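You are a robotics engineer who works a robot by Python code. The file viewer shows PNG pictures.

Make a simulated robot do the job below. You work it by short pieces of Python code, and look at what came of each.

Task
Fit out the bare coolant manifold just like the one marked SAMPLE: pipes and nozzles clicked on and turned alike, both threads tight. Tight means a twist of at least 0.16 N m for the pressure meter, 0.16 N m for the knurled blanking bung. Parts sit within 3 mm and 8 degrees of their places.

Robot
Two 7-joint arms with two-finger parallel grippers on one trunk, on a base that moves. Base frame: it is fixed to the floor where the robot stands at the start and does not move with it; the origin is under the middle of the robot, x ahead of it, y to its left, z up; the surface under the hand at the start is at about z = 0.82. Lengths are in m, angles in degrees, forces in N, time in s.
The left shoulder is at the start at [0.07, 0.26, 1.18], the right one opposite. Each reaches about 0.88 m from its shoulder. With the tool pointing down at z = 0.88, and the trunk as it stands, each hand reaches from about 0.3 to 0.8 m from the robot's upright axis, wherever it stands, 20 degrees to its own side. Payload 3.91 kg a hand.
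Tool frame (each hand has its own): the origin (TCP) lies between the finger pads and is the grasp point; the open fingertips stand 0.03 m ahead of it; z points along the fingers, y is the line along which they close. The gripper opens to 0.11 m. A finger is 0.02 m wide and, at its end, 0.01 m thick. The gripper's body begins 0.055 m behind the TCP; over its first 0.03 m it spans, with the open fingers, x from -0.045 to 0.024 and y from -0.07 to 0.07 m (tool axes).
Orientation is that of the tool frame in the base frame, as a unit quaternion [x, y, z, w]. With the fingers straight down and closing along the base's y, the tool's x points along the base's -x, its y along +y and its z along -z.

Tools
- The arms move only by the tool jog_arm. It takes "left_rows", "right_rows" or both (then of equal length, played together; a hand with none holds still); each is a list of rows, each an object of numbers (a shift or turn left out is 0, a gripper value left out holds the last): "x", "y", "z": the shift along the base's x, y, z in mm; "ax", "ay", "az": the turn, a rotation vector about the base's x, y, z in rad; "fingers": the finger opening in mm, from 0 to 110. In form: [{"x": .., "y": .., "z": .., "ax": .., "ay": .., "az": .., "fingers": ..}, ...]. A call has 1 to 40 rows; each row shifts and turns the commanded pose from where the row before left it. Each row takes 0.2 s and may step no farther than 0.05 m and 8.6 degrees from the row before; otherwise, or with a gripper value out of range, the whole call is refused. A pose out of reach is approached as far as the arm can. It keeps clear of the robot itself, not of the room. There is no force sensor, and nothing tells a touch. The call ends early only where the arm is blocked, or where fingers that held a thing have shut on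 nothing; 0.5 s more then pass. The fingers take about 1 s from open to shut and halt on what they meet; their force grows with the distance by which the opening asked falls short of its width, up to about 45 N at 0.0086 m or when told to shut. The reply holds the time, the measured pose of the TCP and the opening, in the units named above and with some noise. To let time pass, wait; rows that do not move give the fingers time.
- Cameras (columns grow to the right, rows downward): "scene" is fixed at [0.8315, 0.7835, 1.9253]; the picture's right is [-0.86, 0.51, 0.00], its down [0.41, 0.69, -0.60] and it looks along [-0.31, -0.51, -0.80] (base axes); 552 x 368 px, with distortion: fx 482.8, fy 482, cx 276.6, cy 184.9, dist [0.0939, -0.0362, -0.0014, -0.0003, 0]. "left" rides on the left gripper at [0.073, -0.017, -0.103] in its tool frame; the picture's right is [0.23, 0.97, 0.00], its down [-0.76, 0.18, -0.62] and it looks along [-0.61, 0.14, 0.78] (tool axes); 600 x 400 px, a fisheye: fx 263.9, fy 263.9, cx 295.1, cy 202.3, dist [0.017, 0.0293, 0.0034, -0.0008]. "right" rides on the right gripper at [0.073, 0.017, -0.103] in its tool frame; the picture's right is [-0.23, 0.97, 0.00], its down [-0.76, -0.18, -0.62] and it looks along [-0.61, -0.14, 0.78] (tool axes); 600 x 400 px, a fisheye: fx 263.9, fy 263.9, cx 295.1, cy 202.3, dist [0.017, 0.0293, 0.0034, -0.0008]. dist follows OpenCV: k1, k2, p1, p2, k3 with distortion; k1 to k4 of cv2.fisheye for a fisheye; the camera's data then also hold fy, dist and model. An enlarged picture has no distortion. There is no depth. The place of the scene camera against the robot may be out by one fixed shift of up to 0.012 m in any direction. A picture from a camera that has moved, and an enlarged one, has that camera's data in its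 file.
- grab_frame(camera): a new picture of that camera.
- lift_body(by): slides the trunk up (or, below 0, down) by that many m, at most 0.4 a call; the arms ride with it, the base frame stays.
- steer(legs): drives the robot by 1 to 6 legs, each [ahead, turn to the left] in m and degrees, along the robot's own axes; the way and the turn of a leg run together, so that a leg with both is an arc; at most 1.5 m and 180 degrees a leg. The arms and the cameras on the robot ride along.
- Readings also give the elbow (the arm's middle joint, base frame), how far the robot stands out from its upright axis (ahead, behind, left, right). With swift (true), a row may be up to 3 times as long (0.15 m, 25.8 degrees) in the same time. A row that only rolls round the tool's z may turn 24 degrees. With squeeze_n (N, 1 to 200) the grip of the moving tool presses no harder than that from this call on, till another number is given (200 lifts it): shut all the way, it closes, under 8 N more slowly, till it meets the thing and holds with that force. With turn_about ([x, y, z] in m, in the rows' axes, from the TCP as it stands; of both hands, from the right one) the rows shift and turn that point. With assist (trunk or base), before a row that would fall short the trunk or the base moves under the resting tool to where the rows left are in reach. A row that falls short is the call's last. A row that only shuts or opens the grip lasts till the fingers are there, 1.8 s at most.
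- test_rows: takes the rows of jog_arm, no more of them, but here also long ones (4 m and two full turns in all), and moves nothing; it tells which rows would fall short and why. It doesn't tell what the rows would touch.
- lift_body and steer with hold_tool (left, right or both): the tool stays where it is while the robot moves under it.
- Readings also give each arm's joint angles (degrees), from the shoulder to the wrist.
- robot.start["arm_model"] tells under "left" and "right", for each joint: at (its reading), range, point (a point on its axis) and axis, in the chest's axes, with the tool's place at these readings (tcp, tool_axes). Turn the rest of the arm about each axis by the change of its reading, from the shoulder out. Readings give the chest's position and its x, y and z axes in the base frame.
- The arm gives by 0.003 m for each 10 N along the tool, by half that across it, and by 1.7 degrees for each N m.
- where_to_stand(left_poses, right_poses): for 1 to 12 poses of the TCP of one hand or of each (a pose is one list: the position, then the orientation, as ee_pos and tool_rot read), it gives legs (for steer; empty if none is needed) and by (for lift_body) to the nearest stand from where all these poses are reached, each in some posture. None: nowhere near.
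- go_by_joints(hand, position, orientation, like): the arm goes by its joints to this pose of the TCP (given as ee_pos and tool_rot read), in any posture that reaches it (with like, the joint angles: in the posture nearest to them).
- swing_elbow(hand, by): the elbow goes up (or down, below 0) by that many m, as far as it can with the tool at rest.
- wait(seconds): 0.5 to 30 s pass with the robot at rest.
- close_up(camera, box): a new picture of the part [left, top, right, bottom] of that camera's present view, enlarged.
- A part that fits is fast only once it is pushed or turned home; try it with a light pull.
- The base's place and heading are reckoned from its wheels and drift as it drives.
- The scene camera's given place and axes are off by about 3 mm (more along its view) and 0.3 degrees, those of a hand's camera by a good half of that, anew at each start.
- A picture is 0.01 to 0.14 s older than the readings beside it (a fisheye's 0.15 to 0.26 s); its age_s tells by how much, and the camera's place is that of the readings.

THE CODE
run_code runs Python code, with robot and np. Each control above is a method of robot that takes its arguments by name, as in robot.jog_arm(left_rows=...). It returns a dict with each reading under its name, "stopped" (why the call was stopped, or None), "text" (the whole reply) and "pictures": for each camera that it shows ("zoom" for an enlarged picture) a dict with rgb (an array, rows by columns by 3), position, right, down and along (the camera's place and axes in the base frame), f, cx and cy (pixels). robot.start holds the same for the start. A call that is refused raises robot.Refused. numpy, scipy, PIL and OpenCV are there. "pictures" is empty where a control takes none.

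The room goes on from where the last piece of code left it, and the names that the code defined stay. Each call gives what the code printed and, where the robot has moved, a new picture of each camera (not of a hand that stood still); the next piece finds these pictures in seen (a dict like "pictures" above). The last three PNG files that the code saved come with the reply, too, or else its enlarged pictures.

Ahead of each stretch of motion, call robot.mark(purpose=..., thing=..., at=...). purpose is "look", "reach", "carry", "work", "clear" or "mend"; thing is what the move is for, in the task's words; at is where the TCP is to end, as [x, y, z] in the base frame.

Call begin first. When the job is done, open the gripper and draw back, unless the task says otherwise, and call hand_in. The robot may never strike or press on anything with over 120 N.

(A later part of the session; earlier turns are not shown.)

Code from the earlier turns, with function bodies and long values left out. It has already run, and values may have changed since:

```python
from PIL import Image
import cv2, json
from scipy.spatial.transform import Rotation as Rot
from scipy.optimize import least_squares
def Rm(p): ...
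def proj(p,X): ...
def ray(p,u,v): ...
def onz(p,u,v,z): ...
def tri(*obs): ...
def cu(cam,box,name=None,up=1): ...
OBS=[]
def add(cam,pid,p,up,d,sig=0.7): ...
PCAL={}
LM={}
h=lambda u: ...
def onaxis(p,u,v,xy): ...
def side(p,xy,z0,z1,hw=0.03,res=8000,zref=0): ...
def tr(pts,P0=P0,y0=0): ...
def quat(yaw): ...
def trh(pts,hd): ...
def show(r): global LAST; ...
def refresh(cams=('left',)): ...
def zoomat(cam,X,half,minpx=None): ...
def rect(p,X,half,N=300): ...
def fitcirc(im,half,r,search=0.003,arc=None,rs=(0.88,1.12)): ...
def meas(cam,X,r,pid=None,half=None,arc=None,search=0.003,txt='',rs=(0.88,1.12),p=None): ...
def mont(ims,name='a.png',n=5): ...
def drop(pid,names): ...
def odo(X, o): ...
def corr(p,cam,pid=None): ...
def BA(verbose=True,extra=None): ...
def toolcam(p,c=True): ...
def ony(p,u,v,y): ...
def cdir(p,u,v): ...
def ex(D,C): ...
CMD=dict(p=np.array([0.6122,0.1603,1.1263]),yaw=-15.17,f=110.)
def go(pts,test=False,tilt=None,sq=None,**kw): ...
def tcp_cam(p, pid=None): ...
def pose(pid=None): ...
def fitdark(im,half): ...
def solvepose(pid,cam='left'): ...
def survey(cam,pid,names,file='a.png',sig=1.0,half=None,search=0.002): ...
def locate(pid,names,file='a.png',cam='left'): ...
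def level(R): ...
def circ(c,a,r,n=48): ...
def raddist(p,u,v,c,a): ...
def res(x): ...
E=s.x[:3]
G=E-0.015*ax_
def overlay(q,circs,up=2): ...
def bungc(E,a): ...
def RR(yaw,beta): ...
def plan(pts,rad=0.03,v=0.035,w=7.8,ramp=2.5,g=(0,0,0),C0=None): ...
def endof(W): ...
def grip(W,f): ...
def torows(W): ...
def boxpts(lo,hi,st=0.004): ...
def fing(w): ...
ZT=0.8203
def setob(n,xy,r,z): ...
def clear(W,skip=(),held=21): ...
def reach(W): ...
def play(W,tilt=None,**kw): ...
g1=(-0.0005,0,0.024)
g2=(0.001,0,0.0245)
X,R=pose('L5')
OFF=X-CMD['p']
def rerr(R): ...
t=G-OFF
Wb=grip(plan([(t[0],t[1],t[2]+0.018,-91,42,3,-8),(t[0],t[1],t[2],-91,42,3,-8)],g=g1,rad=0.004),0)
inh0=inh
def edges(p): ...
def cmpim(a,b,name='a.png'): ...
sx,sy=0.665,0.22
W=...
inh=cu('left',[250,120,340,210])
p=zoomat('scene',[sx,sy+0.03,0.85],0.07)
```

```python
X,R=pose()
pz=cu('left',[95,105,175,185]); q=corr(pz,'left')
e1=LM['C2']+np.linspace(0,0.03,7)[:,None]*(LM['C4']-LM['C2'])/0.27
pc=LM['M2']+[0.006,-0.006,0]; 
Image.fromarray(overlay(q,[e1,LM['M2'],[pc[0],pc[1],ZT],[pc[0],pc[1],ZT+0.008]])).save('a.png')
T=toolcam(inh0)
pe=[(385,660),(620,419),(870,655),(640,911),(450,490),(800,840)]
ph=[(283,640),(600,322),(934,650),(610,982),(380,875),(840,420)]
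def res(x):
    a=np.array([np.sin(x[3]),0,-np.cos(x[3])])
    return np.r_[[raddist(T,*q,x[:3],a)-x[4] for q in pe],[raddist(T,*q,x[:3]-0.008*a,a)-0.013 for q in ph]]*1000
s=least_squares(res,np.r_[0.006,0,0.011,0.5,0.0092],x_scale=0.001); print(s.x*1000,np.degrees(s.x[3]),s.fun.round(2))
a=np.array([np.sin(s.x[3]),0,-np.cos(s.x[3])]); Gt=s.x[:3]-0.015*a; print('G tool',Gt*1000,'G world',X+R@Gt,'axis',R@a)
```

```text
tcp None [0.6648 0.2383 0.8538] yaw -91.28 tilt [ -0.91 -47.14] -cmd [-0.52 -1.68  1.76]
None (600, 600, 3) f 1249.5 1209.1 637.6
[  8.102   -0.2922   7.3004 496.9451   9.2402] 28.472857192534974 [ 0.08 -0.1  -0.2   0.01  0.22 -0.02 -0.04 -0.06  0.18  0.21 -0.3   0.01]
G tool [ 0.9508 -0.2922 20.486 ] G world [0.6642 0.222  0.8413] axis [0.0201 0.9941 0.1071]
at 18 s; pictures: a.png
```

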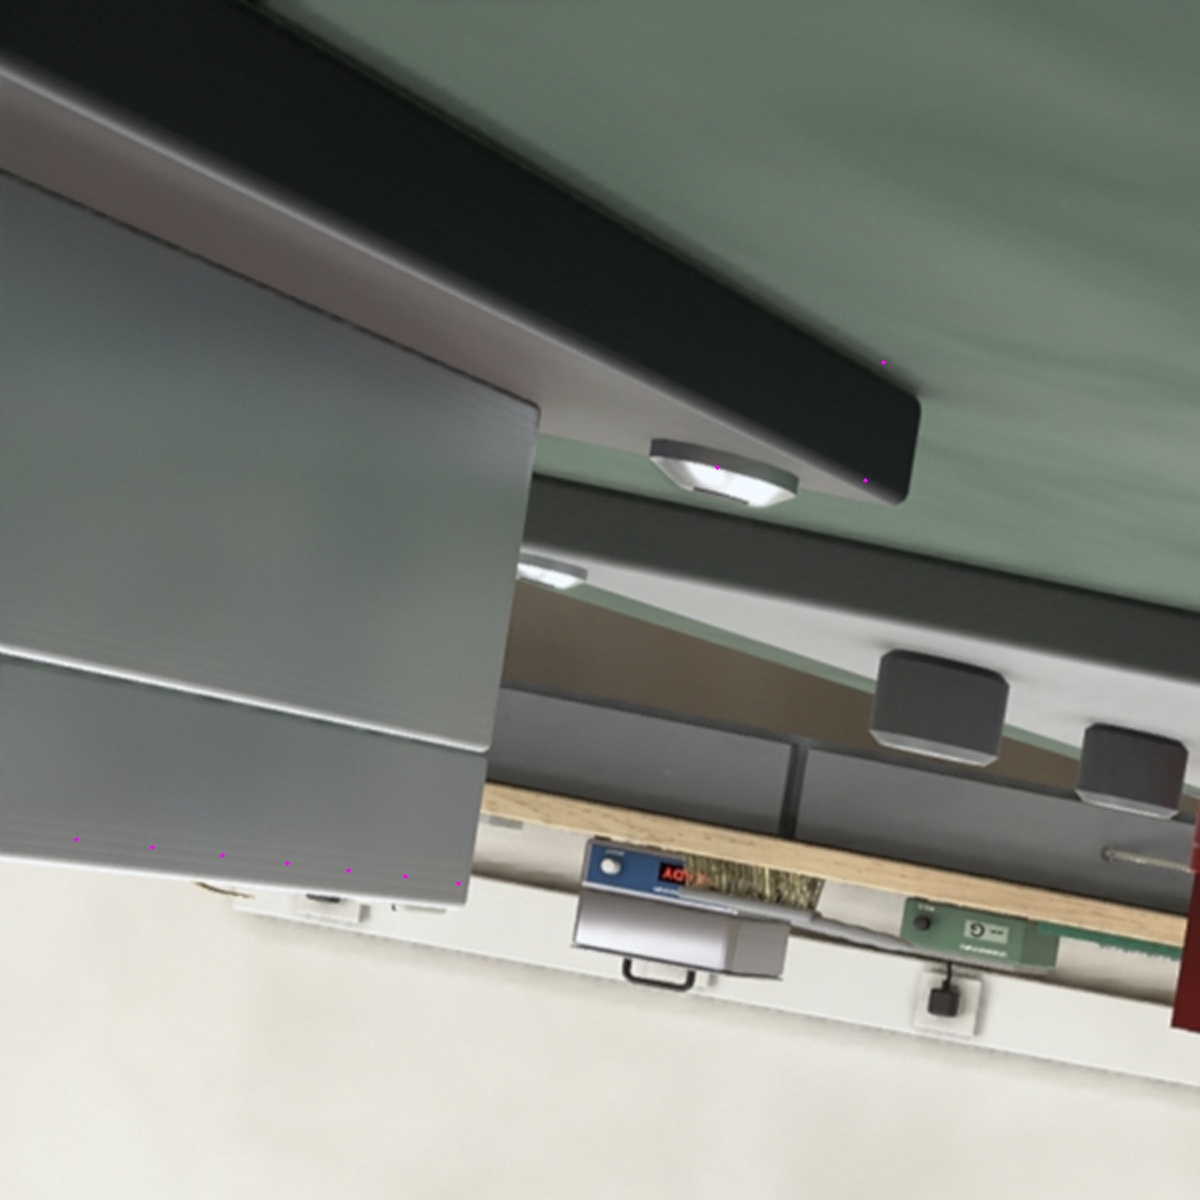

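```python
c=CMD['p']
W=np.array([[c[0],c[1],c[2]-0.003,-91,0,55],[c[0],c[1],c[2]-0.0046,-91,0,55],[c[0],c[1],c[2]-0.0046,-91,0,55],[c[0],c[1],c[2]-0.0046,-91,39,55]])
r=play(W)
refresh(('left','scene','right'))
inh=cu('left',[240,110,350,220],'a',2)
ps_=zoomat('scene',[sx,sy+0.01,0.84],0.03); Image.fromarray(ps_['rgb']).resize((1104,744)).save('b.png')
```

```text
t 19.5 stop None pos [0.6645, 0.2392, 0.8473] yaw -91.24 tilt [ -0.92 -47.08] w 0.0387 q [81.9, 57.9, -115.6, 69.3, -18.8, 51.9, 49.6] chest [0.0001, -0.0001, 1.1798]
   rows 4 cmd [0.6653 0.2399 0.8474] -91.0 err mm [-0.8 -0.7 -0.1] [240.0, -160.0]
a (600, 600, 3) f 1363.6 300.5 505.0
at 20 s; pictures: scene, left, a.png, b.png
```

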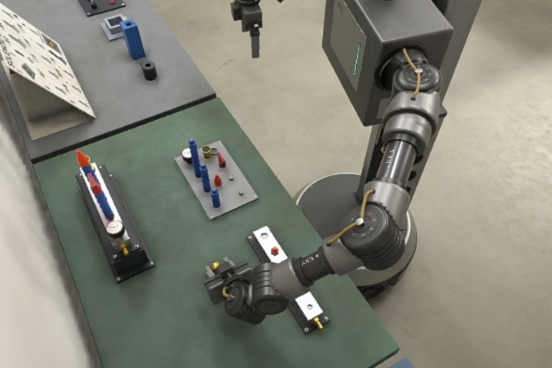

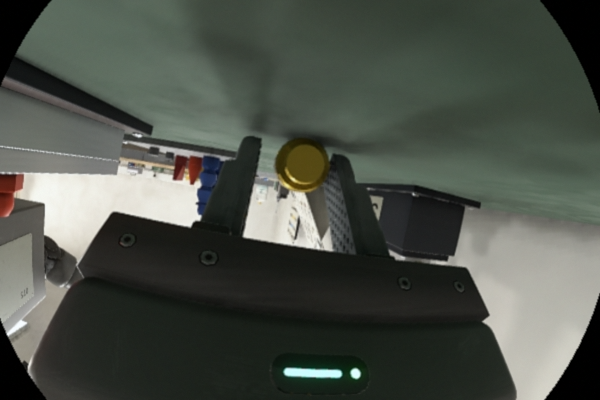

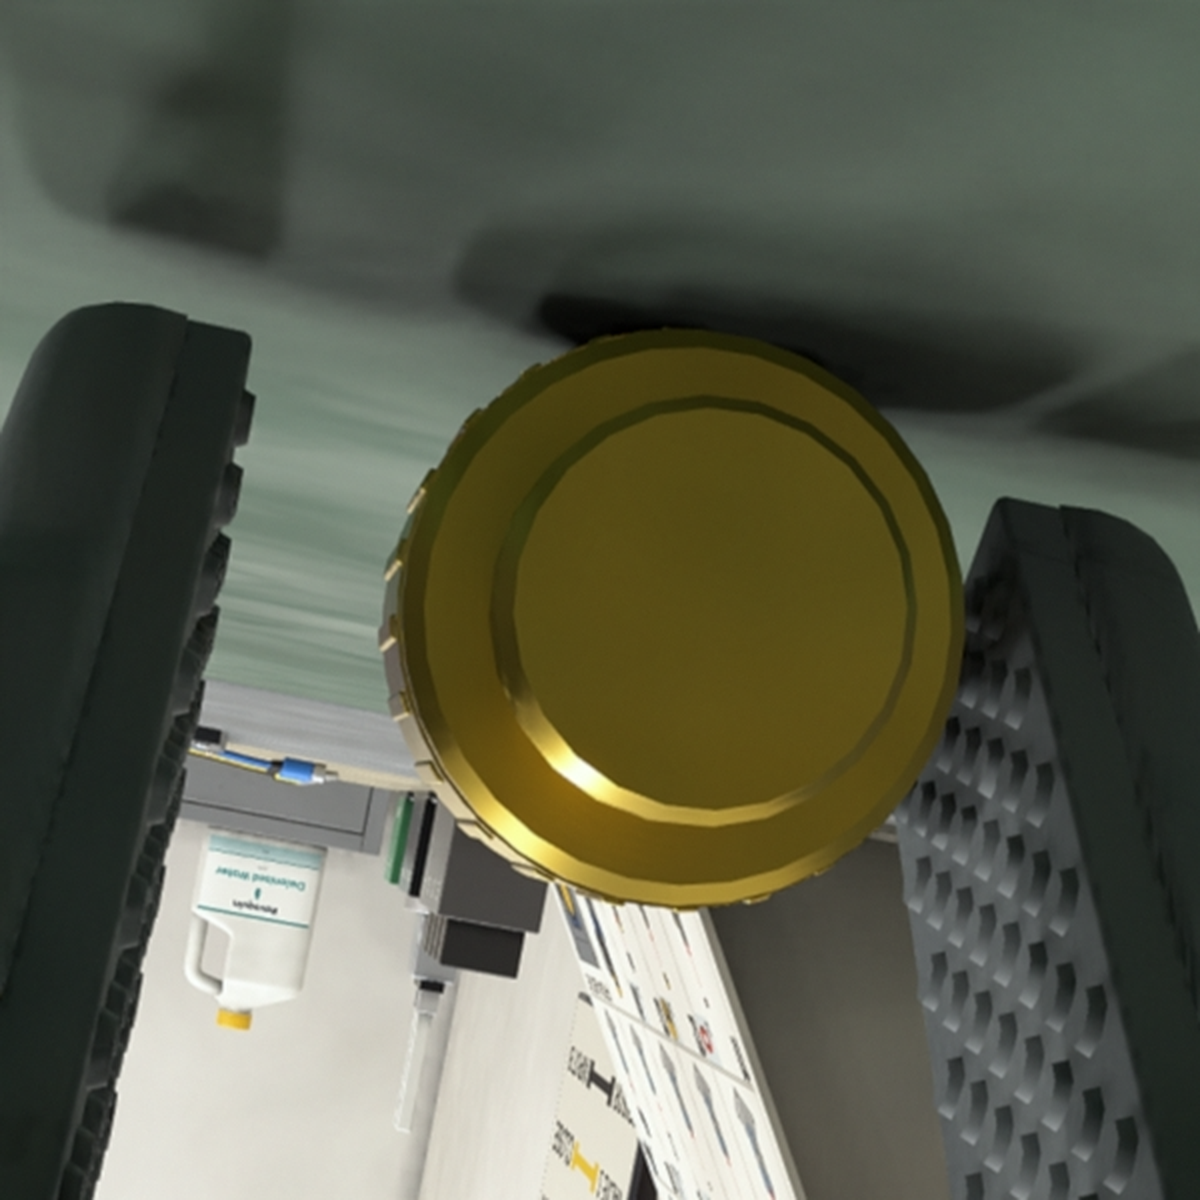

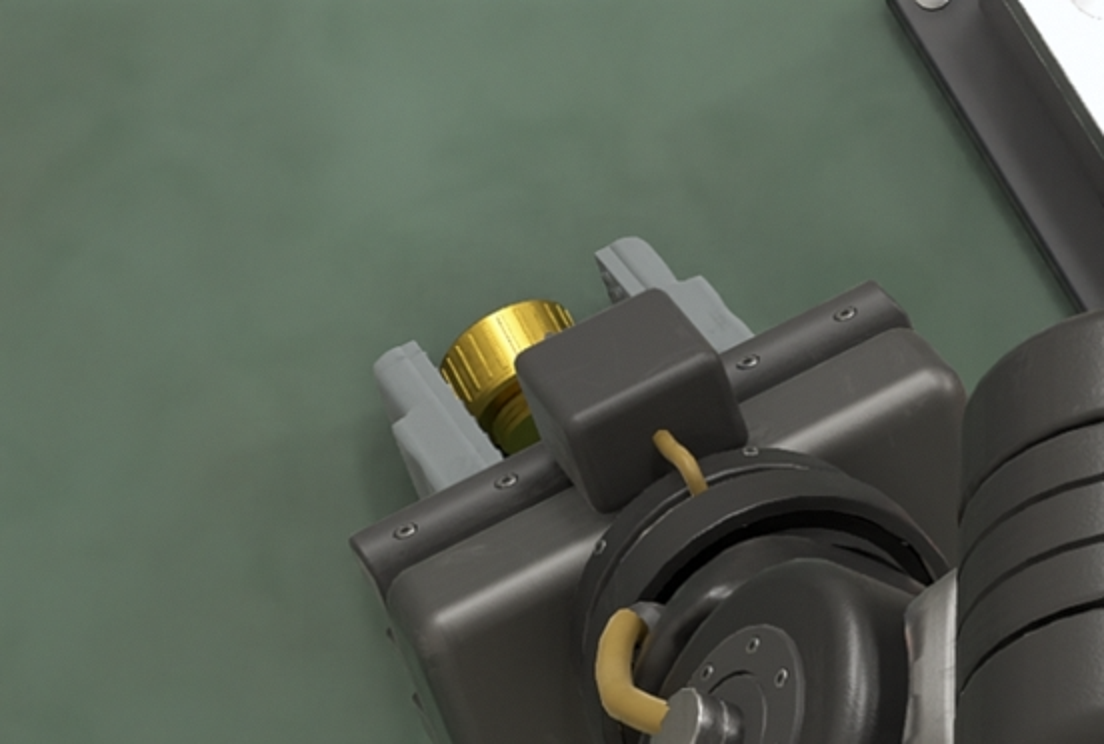

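```python
W=plan([(0.668,0.2225,0.8385,-91,46,1,30),(0.668,0.2225,0.8385,-91,46,1,-30),(0.668,0.2225,0.8365,-91,46,1,-42)],g=g2,rad=0.001); clear(W,held=28)
robot.mark(purpose='mend',thing='knurled blanking bung',at=[float(v) for v in W[-1,:3]])
r=play(W)
refresh(('left','scene','right'))
inh=cu('left',[240,100,350,210],'a',2)
ps_=zoomat('scene',[sx,sy+0.01,0.84],0.03); Image.fromarray(ps_['rgb']).resize((1104,744)).save('b.png')
```

```text
rows 15 clearance mm {('fing', 'table'): (2.1, 0), ('cam', 'table'): (14.0, 0)}
t 23.0 stop None pos [0.6678, 0.2057, 0.8569] yaw -90.90 tilt [ 0.52 38.08] w 0.0454 q [94.0, 5.7, -143.9, 56.9, -84.8, 13.7, 60.4] chest [0.0009, -0.0001, 1.1773]
   rows 15 cmd [0.6677 0.2054 0.854 ] -91.0 err mm [0.1 0.3 2.9] [230.0, -110.0]
a (600, 600, 3) f 1352.3 300.5 558.9
at 23 s; pictures: scene, left, a.png, b.png
```

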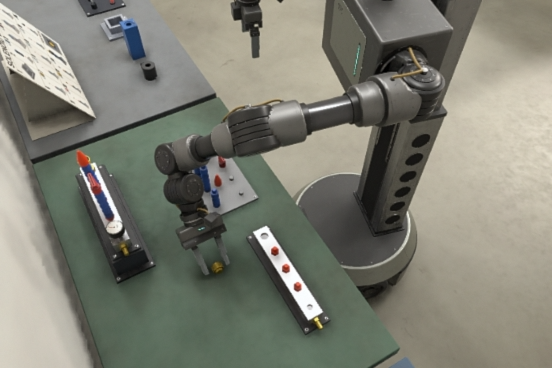

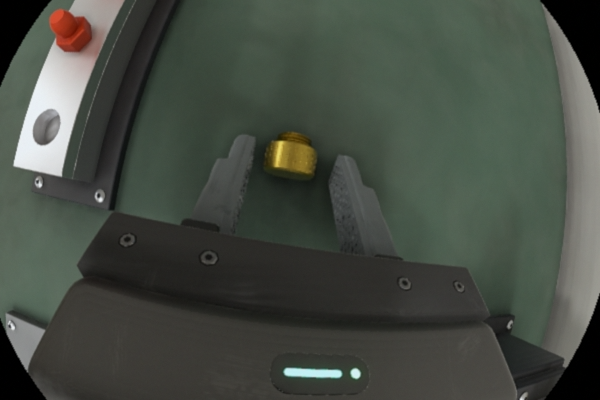

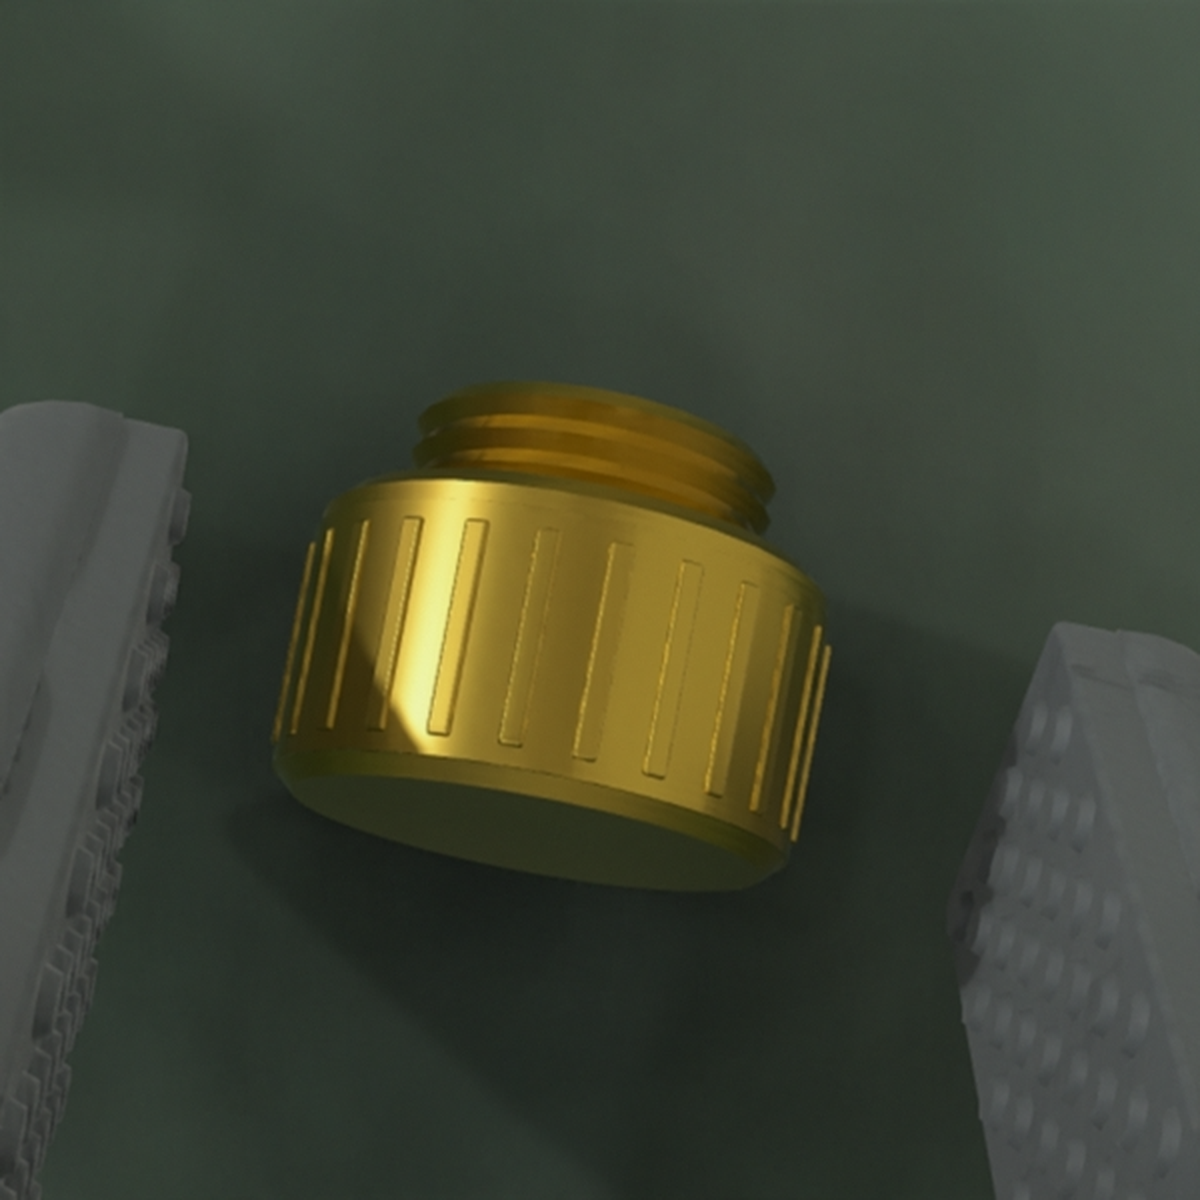

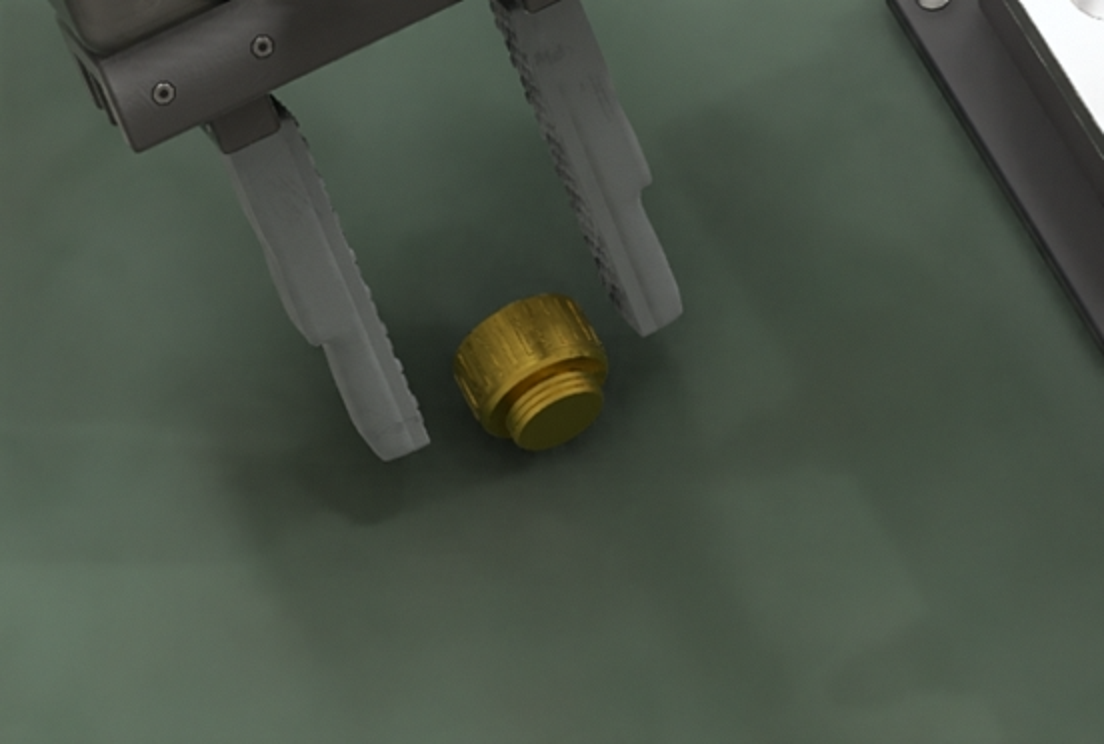

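```python
locate('L6',['M1','M2','T3','s1'],'b.png'); X,R=pose('L6')
q=corr(inh,'left','L6')
o,da=ray(q,h(293),h(640));o,db=ray(q,h(813),h(742)); m=(da+db)/np.linalg.norm(da+db); Gw=o+m*0.01425/np.sin(np.arccos(da@db)/2); print(Gw,R.T@(Gw-X)*1000)
Gz=o+m*(ZT+0.0145-o[2])/m[2]; print(Gz,R.T@(Gz-X)*1000)
print(onz(corr(ps_,'scene'),h(559),h(420),Gz[2])-[0,0.015,0])
a=np.array([0.017,1,0]); Image.fromarray(overlay(q,bungc(Gz+0.015*a,a)+[circ(Gz-0.007*a,a,0.013)])).save('a.png')
```

```text
L6 dev [ 2.01 -1.43 -0.17 -1.37 -0.26  0.1 ] res px {'M1': 0.6, 'M2': 0.4, 'T3': 0.7}
L6 dev [ 1.8  -1.61  0.55 -2.52 -2.2  -0.09] res px {'M1': 0.4, 'M2': 0.7, 'T3': 0.8, 's1': 0.6}
tcp L6 [0.6686 0.2054 0.8554] yaw -91.10 tilt [ 0.5  37.87] -cmd [0.93 0.08 1.34]
[0.6665 0.2236 0.8359] [ 0.7627 -2.3825 26.6046]
[0.6666 0.2239 0.8348] [ 0.2038 -2.27   27.6063]
[0.6671 0.2234 0.8348]
at 23 s; pictures: b.png, a.png
```

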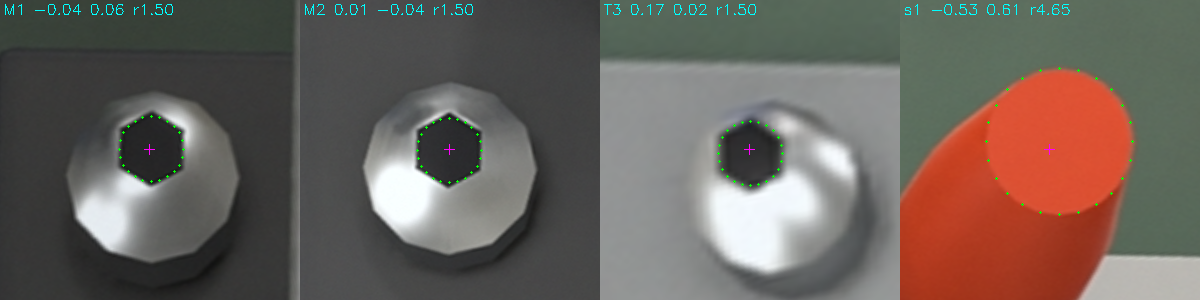

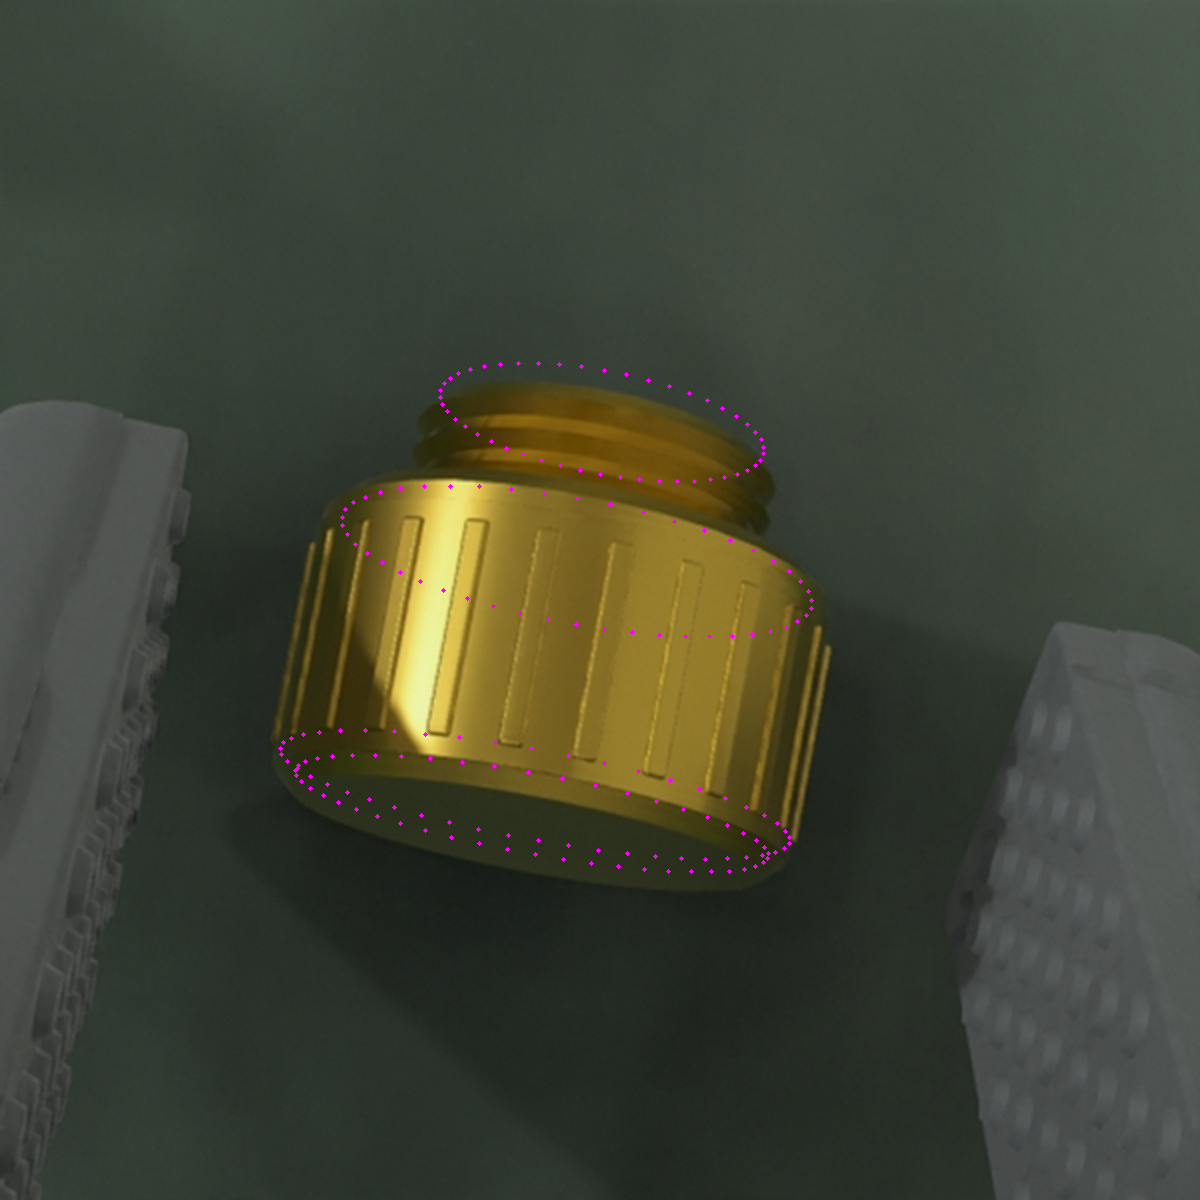

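```python
d=R@np.array([-0.0005,-0.0023,0.0026]); c=CMD['p']
W=np.array([np.r_[c+d*0.6,-91,46,-42],np.r_[c+d,-91,36,-42],np.r_[c+d,-91,0,-42]])
hb=LM['hb'].copy()
for yw in (-12,-18,-24):
    We=plan([(0.665,0.2235,0.895,-85,0,1.5,-32),(hb[0]+0.005,hb[1],0.897,yw,0,1,46),(hb[0],hb[1],hb[2]+0.0145+0.007,yw,0,3,48)],g=g2,C0=endof(W),rad=[0.03,0.008])
    clear(np.vstack([We,grip(We[-1:],38)]),held=28); t=reach(np.vstack([W,We])); print(yw,t)
    if 'every row' in t: break
r=play(W)
assert r['left_gripper_width']>0.024
refresh(('left',)); inh0=cu('left',[240,100,350,210],'a',2)
```

```text
rows 22 clearance mm {('fing', 'table'): (7.0, 0), ('fing', 's1'): (10.4, 21), ('fing', 'bar'): (10.8, 19)}
-12 left hand would fall short: row 21 (row 21: joint 3, 4 at its end (1 is at the shoulder); short by 0.005 m and 2.0 degrees; another posture of the arm reaches the last pose; with assist the robot looks for a place from which the rows are in reach)
rows 21 clearance mm {('fing', 'table'): (7.1, 0), ('fing', 's1'): (7.8, 20), ('fing', 'bar'): (10.8, 18)}
-18 every row is in reach
t 24.0 stop None pos [0.6652, 0.2057, 0.8505] yaw -90.90 tilt [ 0.52 38.08] w 0.0264 q [93.8, 6.1, -143.6, 57.8, -84.6, 13.1, 61.2] chest [0.0009, -0.0002, 1.1773]
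   rows 3 cmd [0.6654 0.2067 0.8518] -91.0 err mm [-0.2 -1.  -1.3] [230.0, -110.0]
a (600, 600, 3) f 1352.3 300.5 558.9
at 24 s; pictures: scene, left, a.png
```

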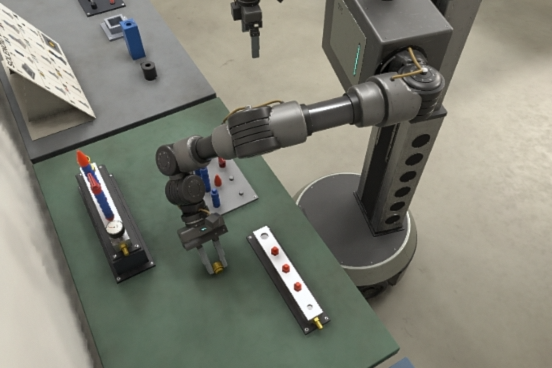

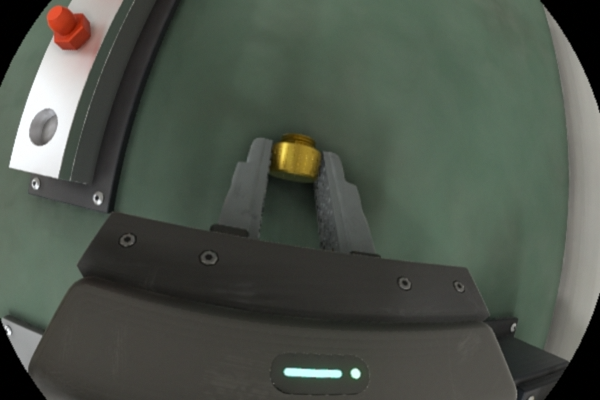

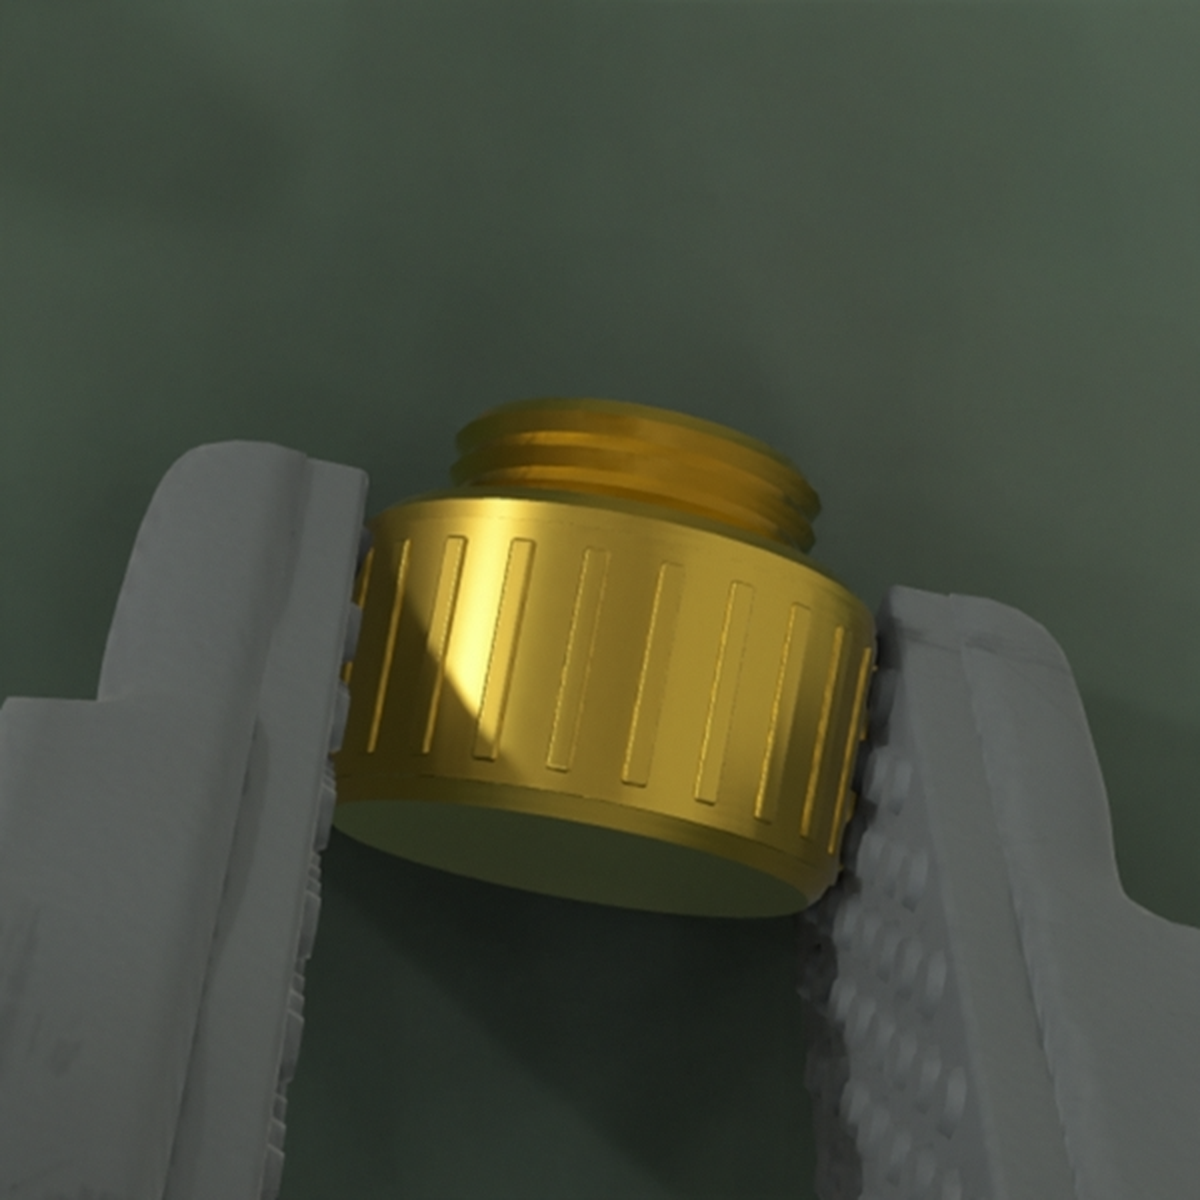

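```python
yw=-21
We=plan([(0.665,0.2235,0.895,-85,0,1.5,-32),(hb[0]+0.005,hb[1],0.897,yw,0,1,46),(hb[0],hb[1],hb[2]+0.0145+0.007,yw,0,3,48)],g=g2,rad=[0.03,0.008])
robot.mark(purpose='carry',thing='knurled blanking bung',at=[float(v) for v in We[-1,:3]-[0,0,0.008]])
r=play(We)
refresh(('left','right','scene')); inh=cu('left',[240,100,350,210]); cmpim(inh0,inh)
ps_=zoomat('scene',hb+[0,0,0.01],0.03); Image.fromarray(ps_['rgb']).resize((1104,744)).save('b.png')
pr_=cu('right',[552,78,594,120],'c',1)
```

```text
t 28.3 stop None pos [0.5091, 0.224, 0.9] yaw -20.93 tilt [ 39.92 -15.37] w 0.0264 q [83.4, 76.5, -115.6, 142.3, -18.6, -57.7, 108.7] chest [0.0016, 0.0001, 1.1801]
   rows 19 cmd [0.5099 0.2245 0.8983] -21.0 err mm [-0.8 -0.5  1.7] [280.0, -70.0]
None (600, 600, 3) f 1352.3 300.5 558.9
c (600, 600, 3) f 354.7 -160.8 760.5
at 28 s; pictures: scene, left, a.png, b.png, c.png
```

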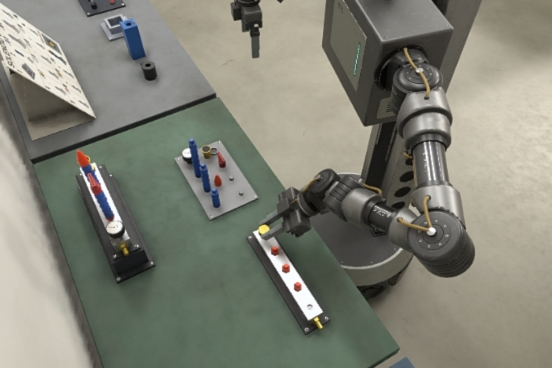

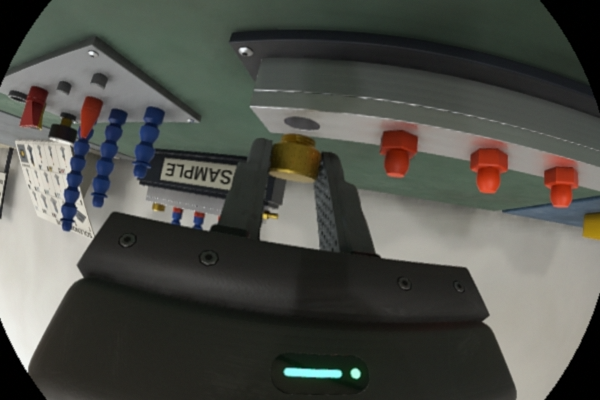

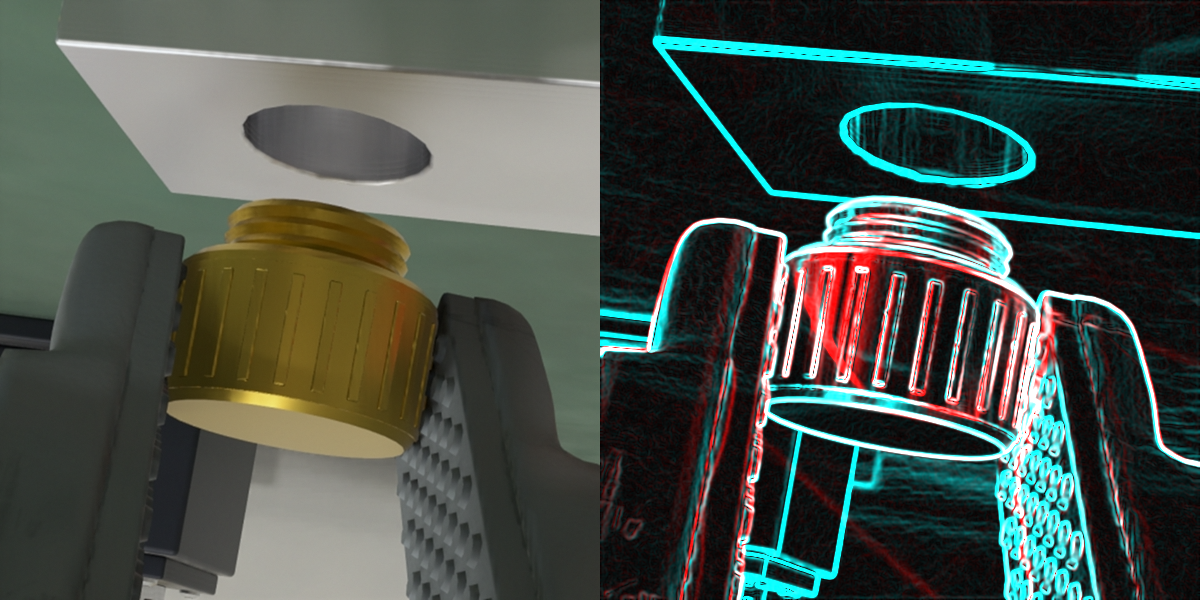

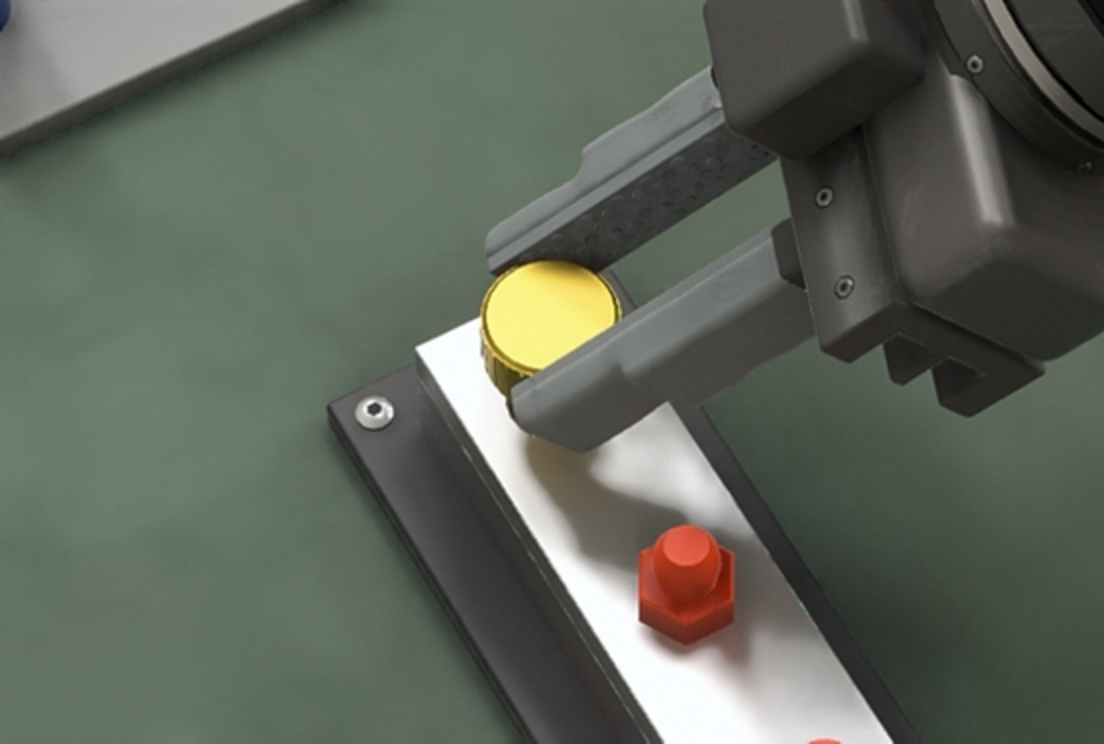

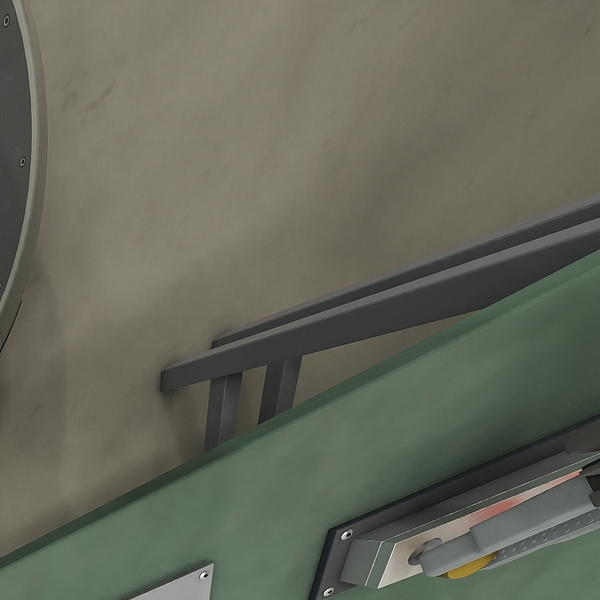

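```python
OBS[:]=[o for o in OBS if o[3]!='E']
locate('L7',['M1','T3'],'b.png')
add('left','L7',inh,1,dict(C1=(56.5,41.5),C2=(171,192),hb=(337.5,143.5)),1.0)
pz=cu('left',[370,120,450,200],'c',2)
solvepose('L7'); X,R=pose('L7')
Ys,rr,im,p,uv=meas('scene',hb+[0,0,0.029],0.013,txt='bung',search=0.003)
Y2,rr,im2,_,_=meas('scene',LM['s1'],0.00455,txt='s1');Y3,rr,im3,_,_=meas('scene',LM['M2'],None,txt='M2')
mont([im,im2,im3],'b.png')
B,e=tri((corr(p,'scene'),*uv),(corr(inh,'left','L7'),286,429)); print(B,e,(B-LM['hb'])*1000, R.T@(B-X)*1000)
q=corr(inh,'left','L7'); z=np.array([0,0,1.])
Image.fromarray(overlay(q,[circ(B,z,0.013),circ(B-0.022*z,z,0.0092),circ(LM['hb'],z,0.0105)])).save('a.png')
print(proj(corr(pz,'left','L7'),LM['s1'])*2+.5)
```

```text
L7 dev [ 1.1   0.56 -0.07  0.12 -0.76  1.51] res px {'M1': 0.2, 'T3': 0.4}
L7 dev [ 1.14  0.62 -0.1   0.13 -0.83  1.65] res px {'M1': 0.2, 'T3': 0.4}
c (600, 600, 3) f 1543.6 -449.7 585.5
L7 dev [ 1.01  0.84  0.17  1.51 -1.28  2.85] res px {'M1': 1.5, 'T3': 0.1, 'C1': 1.6, 'C2': 1.7, 'hb': 3.1}
tcp L7 [0.5101 0.2245 0.9003] yaw -21.20 tilt [ 39.91 -15.26] -cmd [0.19 0.   1.97]
[0.5267 0.218  0.8911] [0.2, 0.2] [ 0.4265 -0.243  31.4112] [-5.0332 -0.1543 19.4335]
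[334.0236 837.8702]
at 28 s; pictures: c.png, b.png, a.png
```

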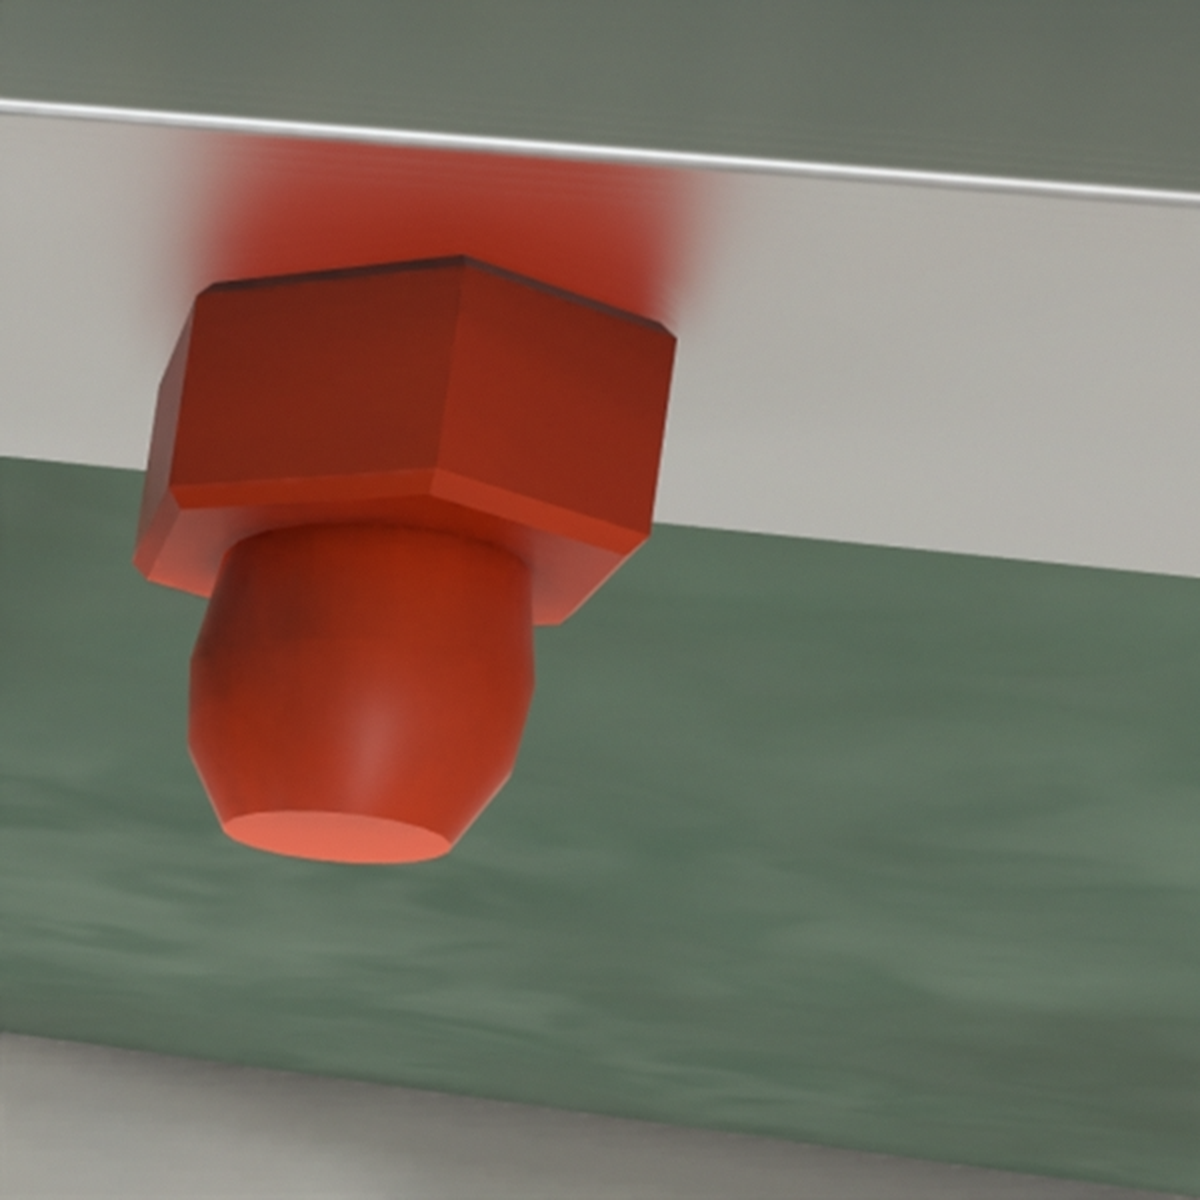

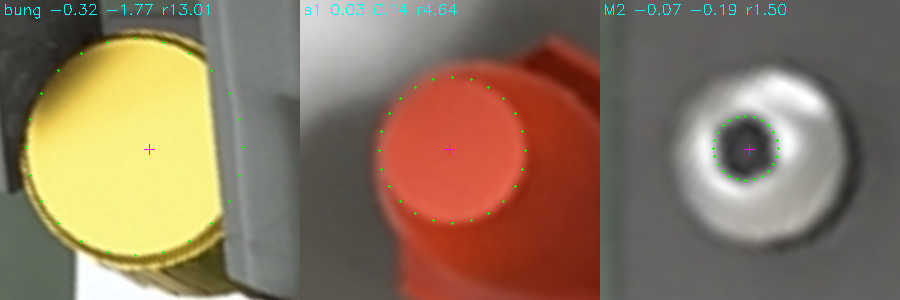

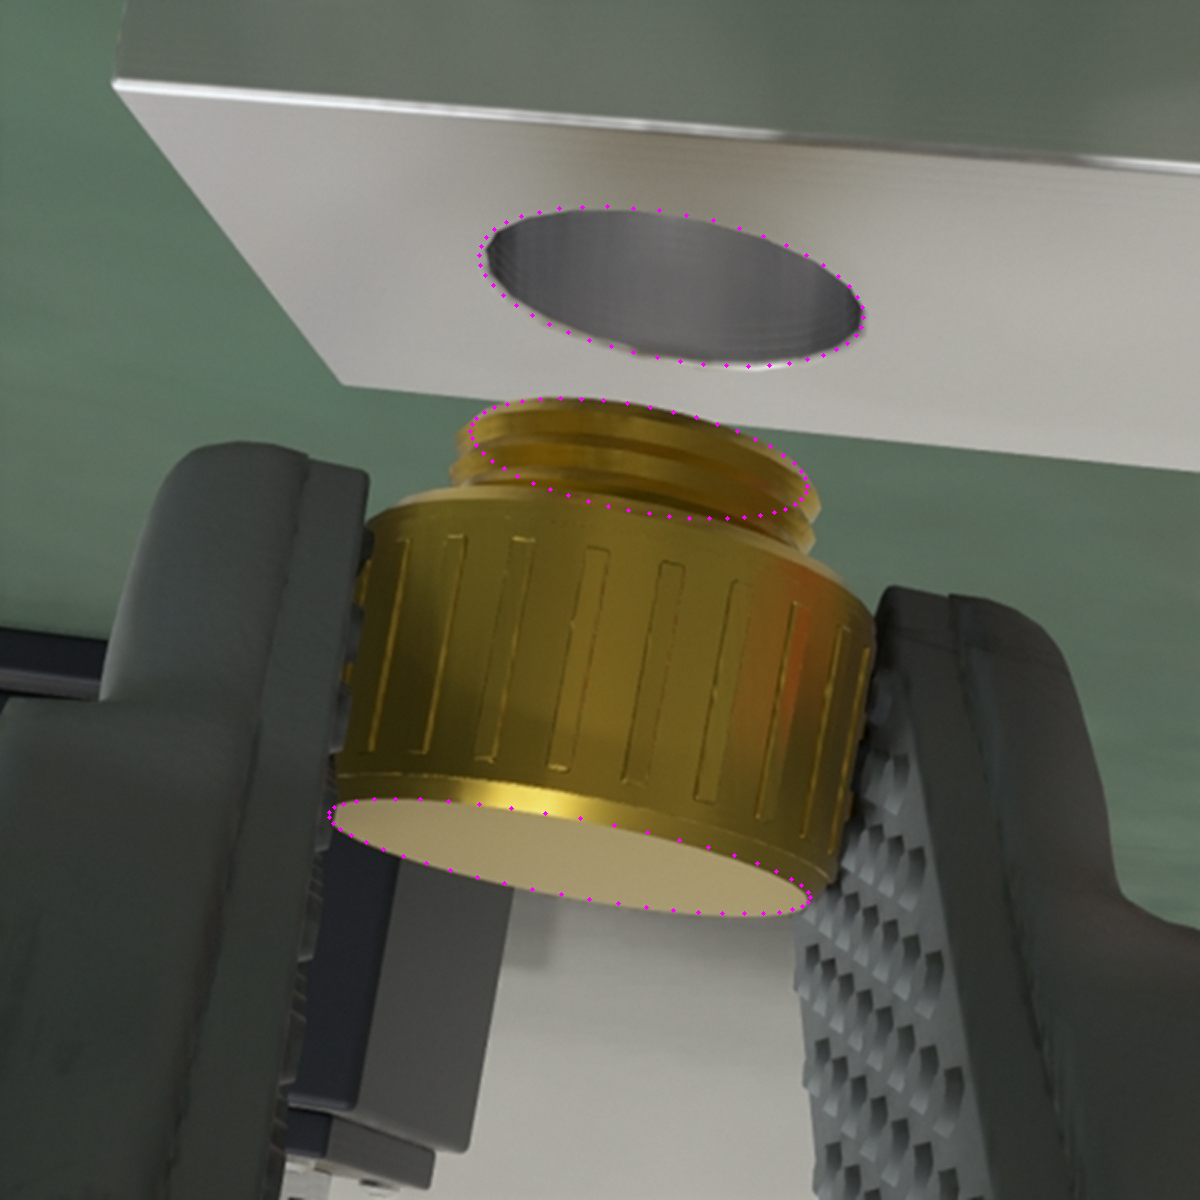

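```python
add('left','L7',pz,2,dict(s1=(337,837)),1.0)
c=CMD['p']+[-0.0004,0.0003,0]
W=np.array([np.r_[c-[0,0,dz],yw,0,48] for dz in (0.003,0.007,0.010,0.0119)])
r=play(W)
refresh(('left','scene')); inh=cu('left',[240,100,350,210]); cmpim(inh0,inh)
locate('L8',['M1','T3'],'b.png'); X,R=pose('L8')
Ys,rr,im,p,uv=meas('scene',hb+[0,0,0.0195],0.013,txt='bung',search=0.003); mont([im],'b.png')
B,e=tri((corr(p,'scene'),*uv),(corr(inh,'left','L8'),286,429)); print(B,e,(B-LM['hb'])*1000)
```

```text
t 29.4 stop None pos [0.5104, 0.2249, 0.8915] yaw -20.49 tilt [ 40.12 -15.25] w 0.0264 q [78.5, 76.8, -114.5, 141.1, -11.1, -57.8, 101.7] chest [-0.0006, -0.0008, 1.1819]
   rows 4 cmd [0.5095 0.2248 0.8864] -21.0 err mm [0.9 0.1 5.1] [270.0, -70.0]
None (600, 600, 3) f 1352.3 300.5 558.9
L8 dev [ 0.98 -0.94 -0.74  0.13  0.27 -0.37] res px {'M1': 0.1, 'T3': 0.1}
L8 dev [ 0.98 -0.94 -0.76  0.14  0.25 -0.34] res px {'M1': 0.1, 'T3': 0.1}
tcp L8 [0.5091 0.2252 0.8906] yaw -20.63 tilt [ 40.17 -15.23] -cmd [-0.37  0.35  4.17]
[0.5265 0.2186 0.8814] [0.1, 0.1] [ 0.2166  0.3337 21.6906]
at 29 s; pictures: scene, left, a.png, b.png
```

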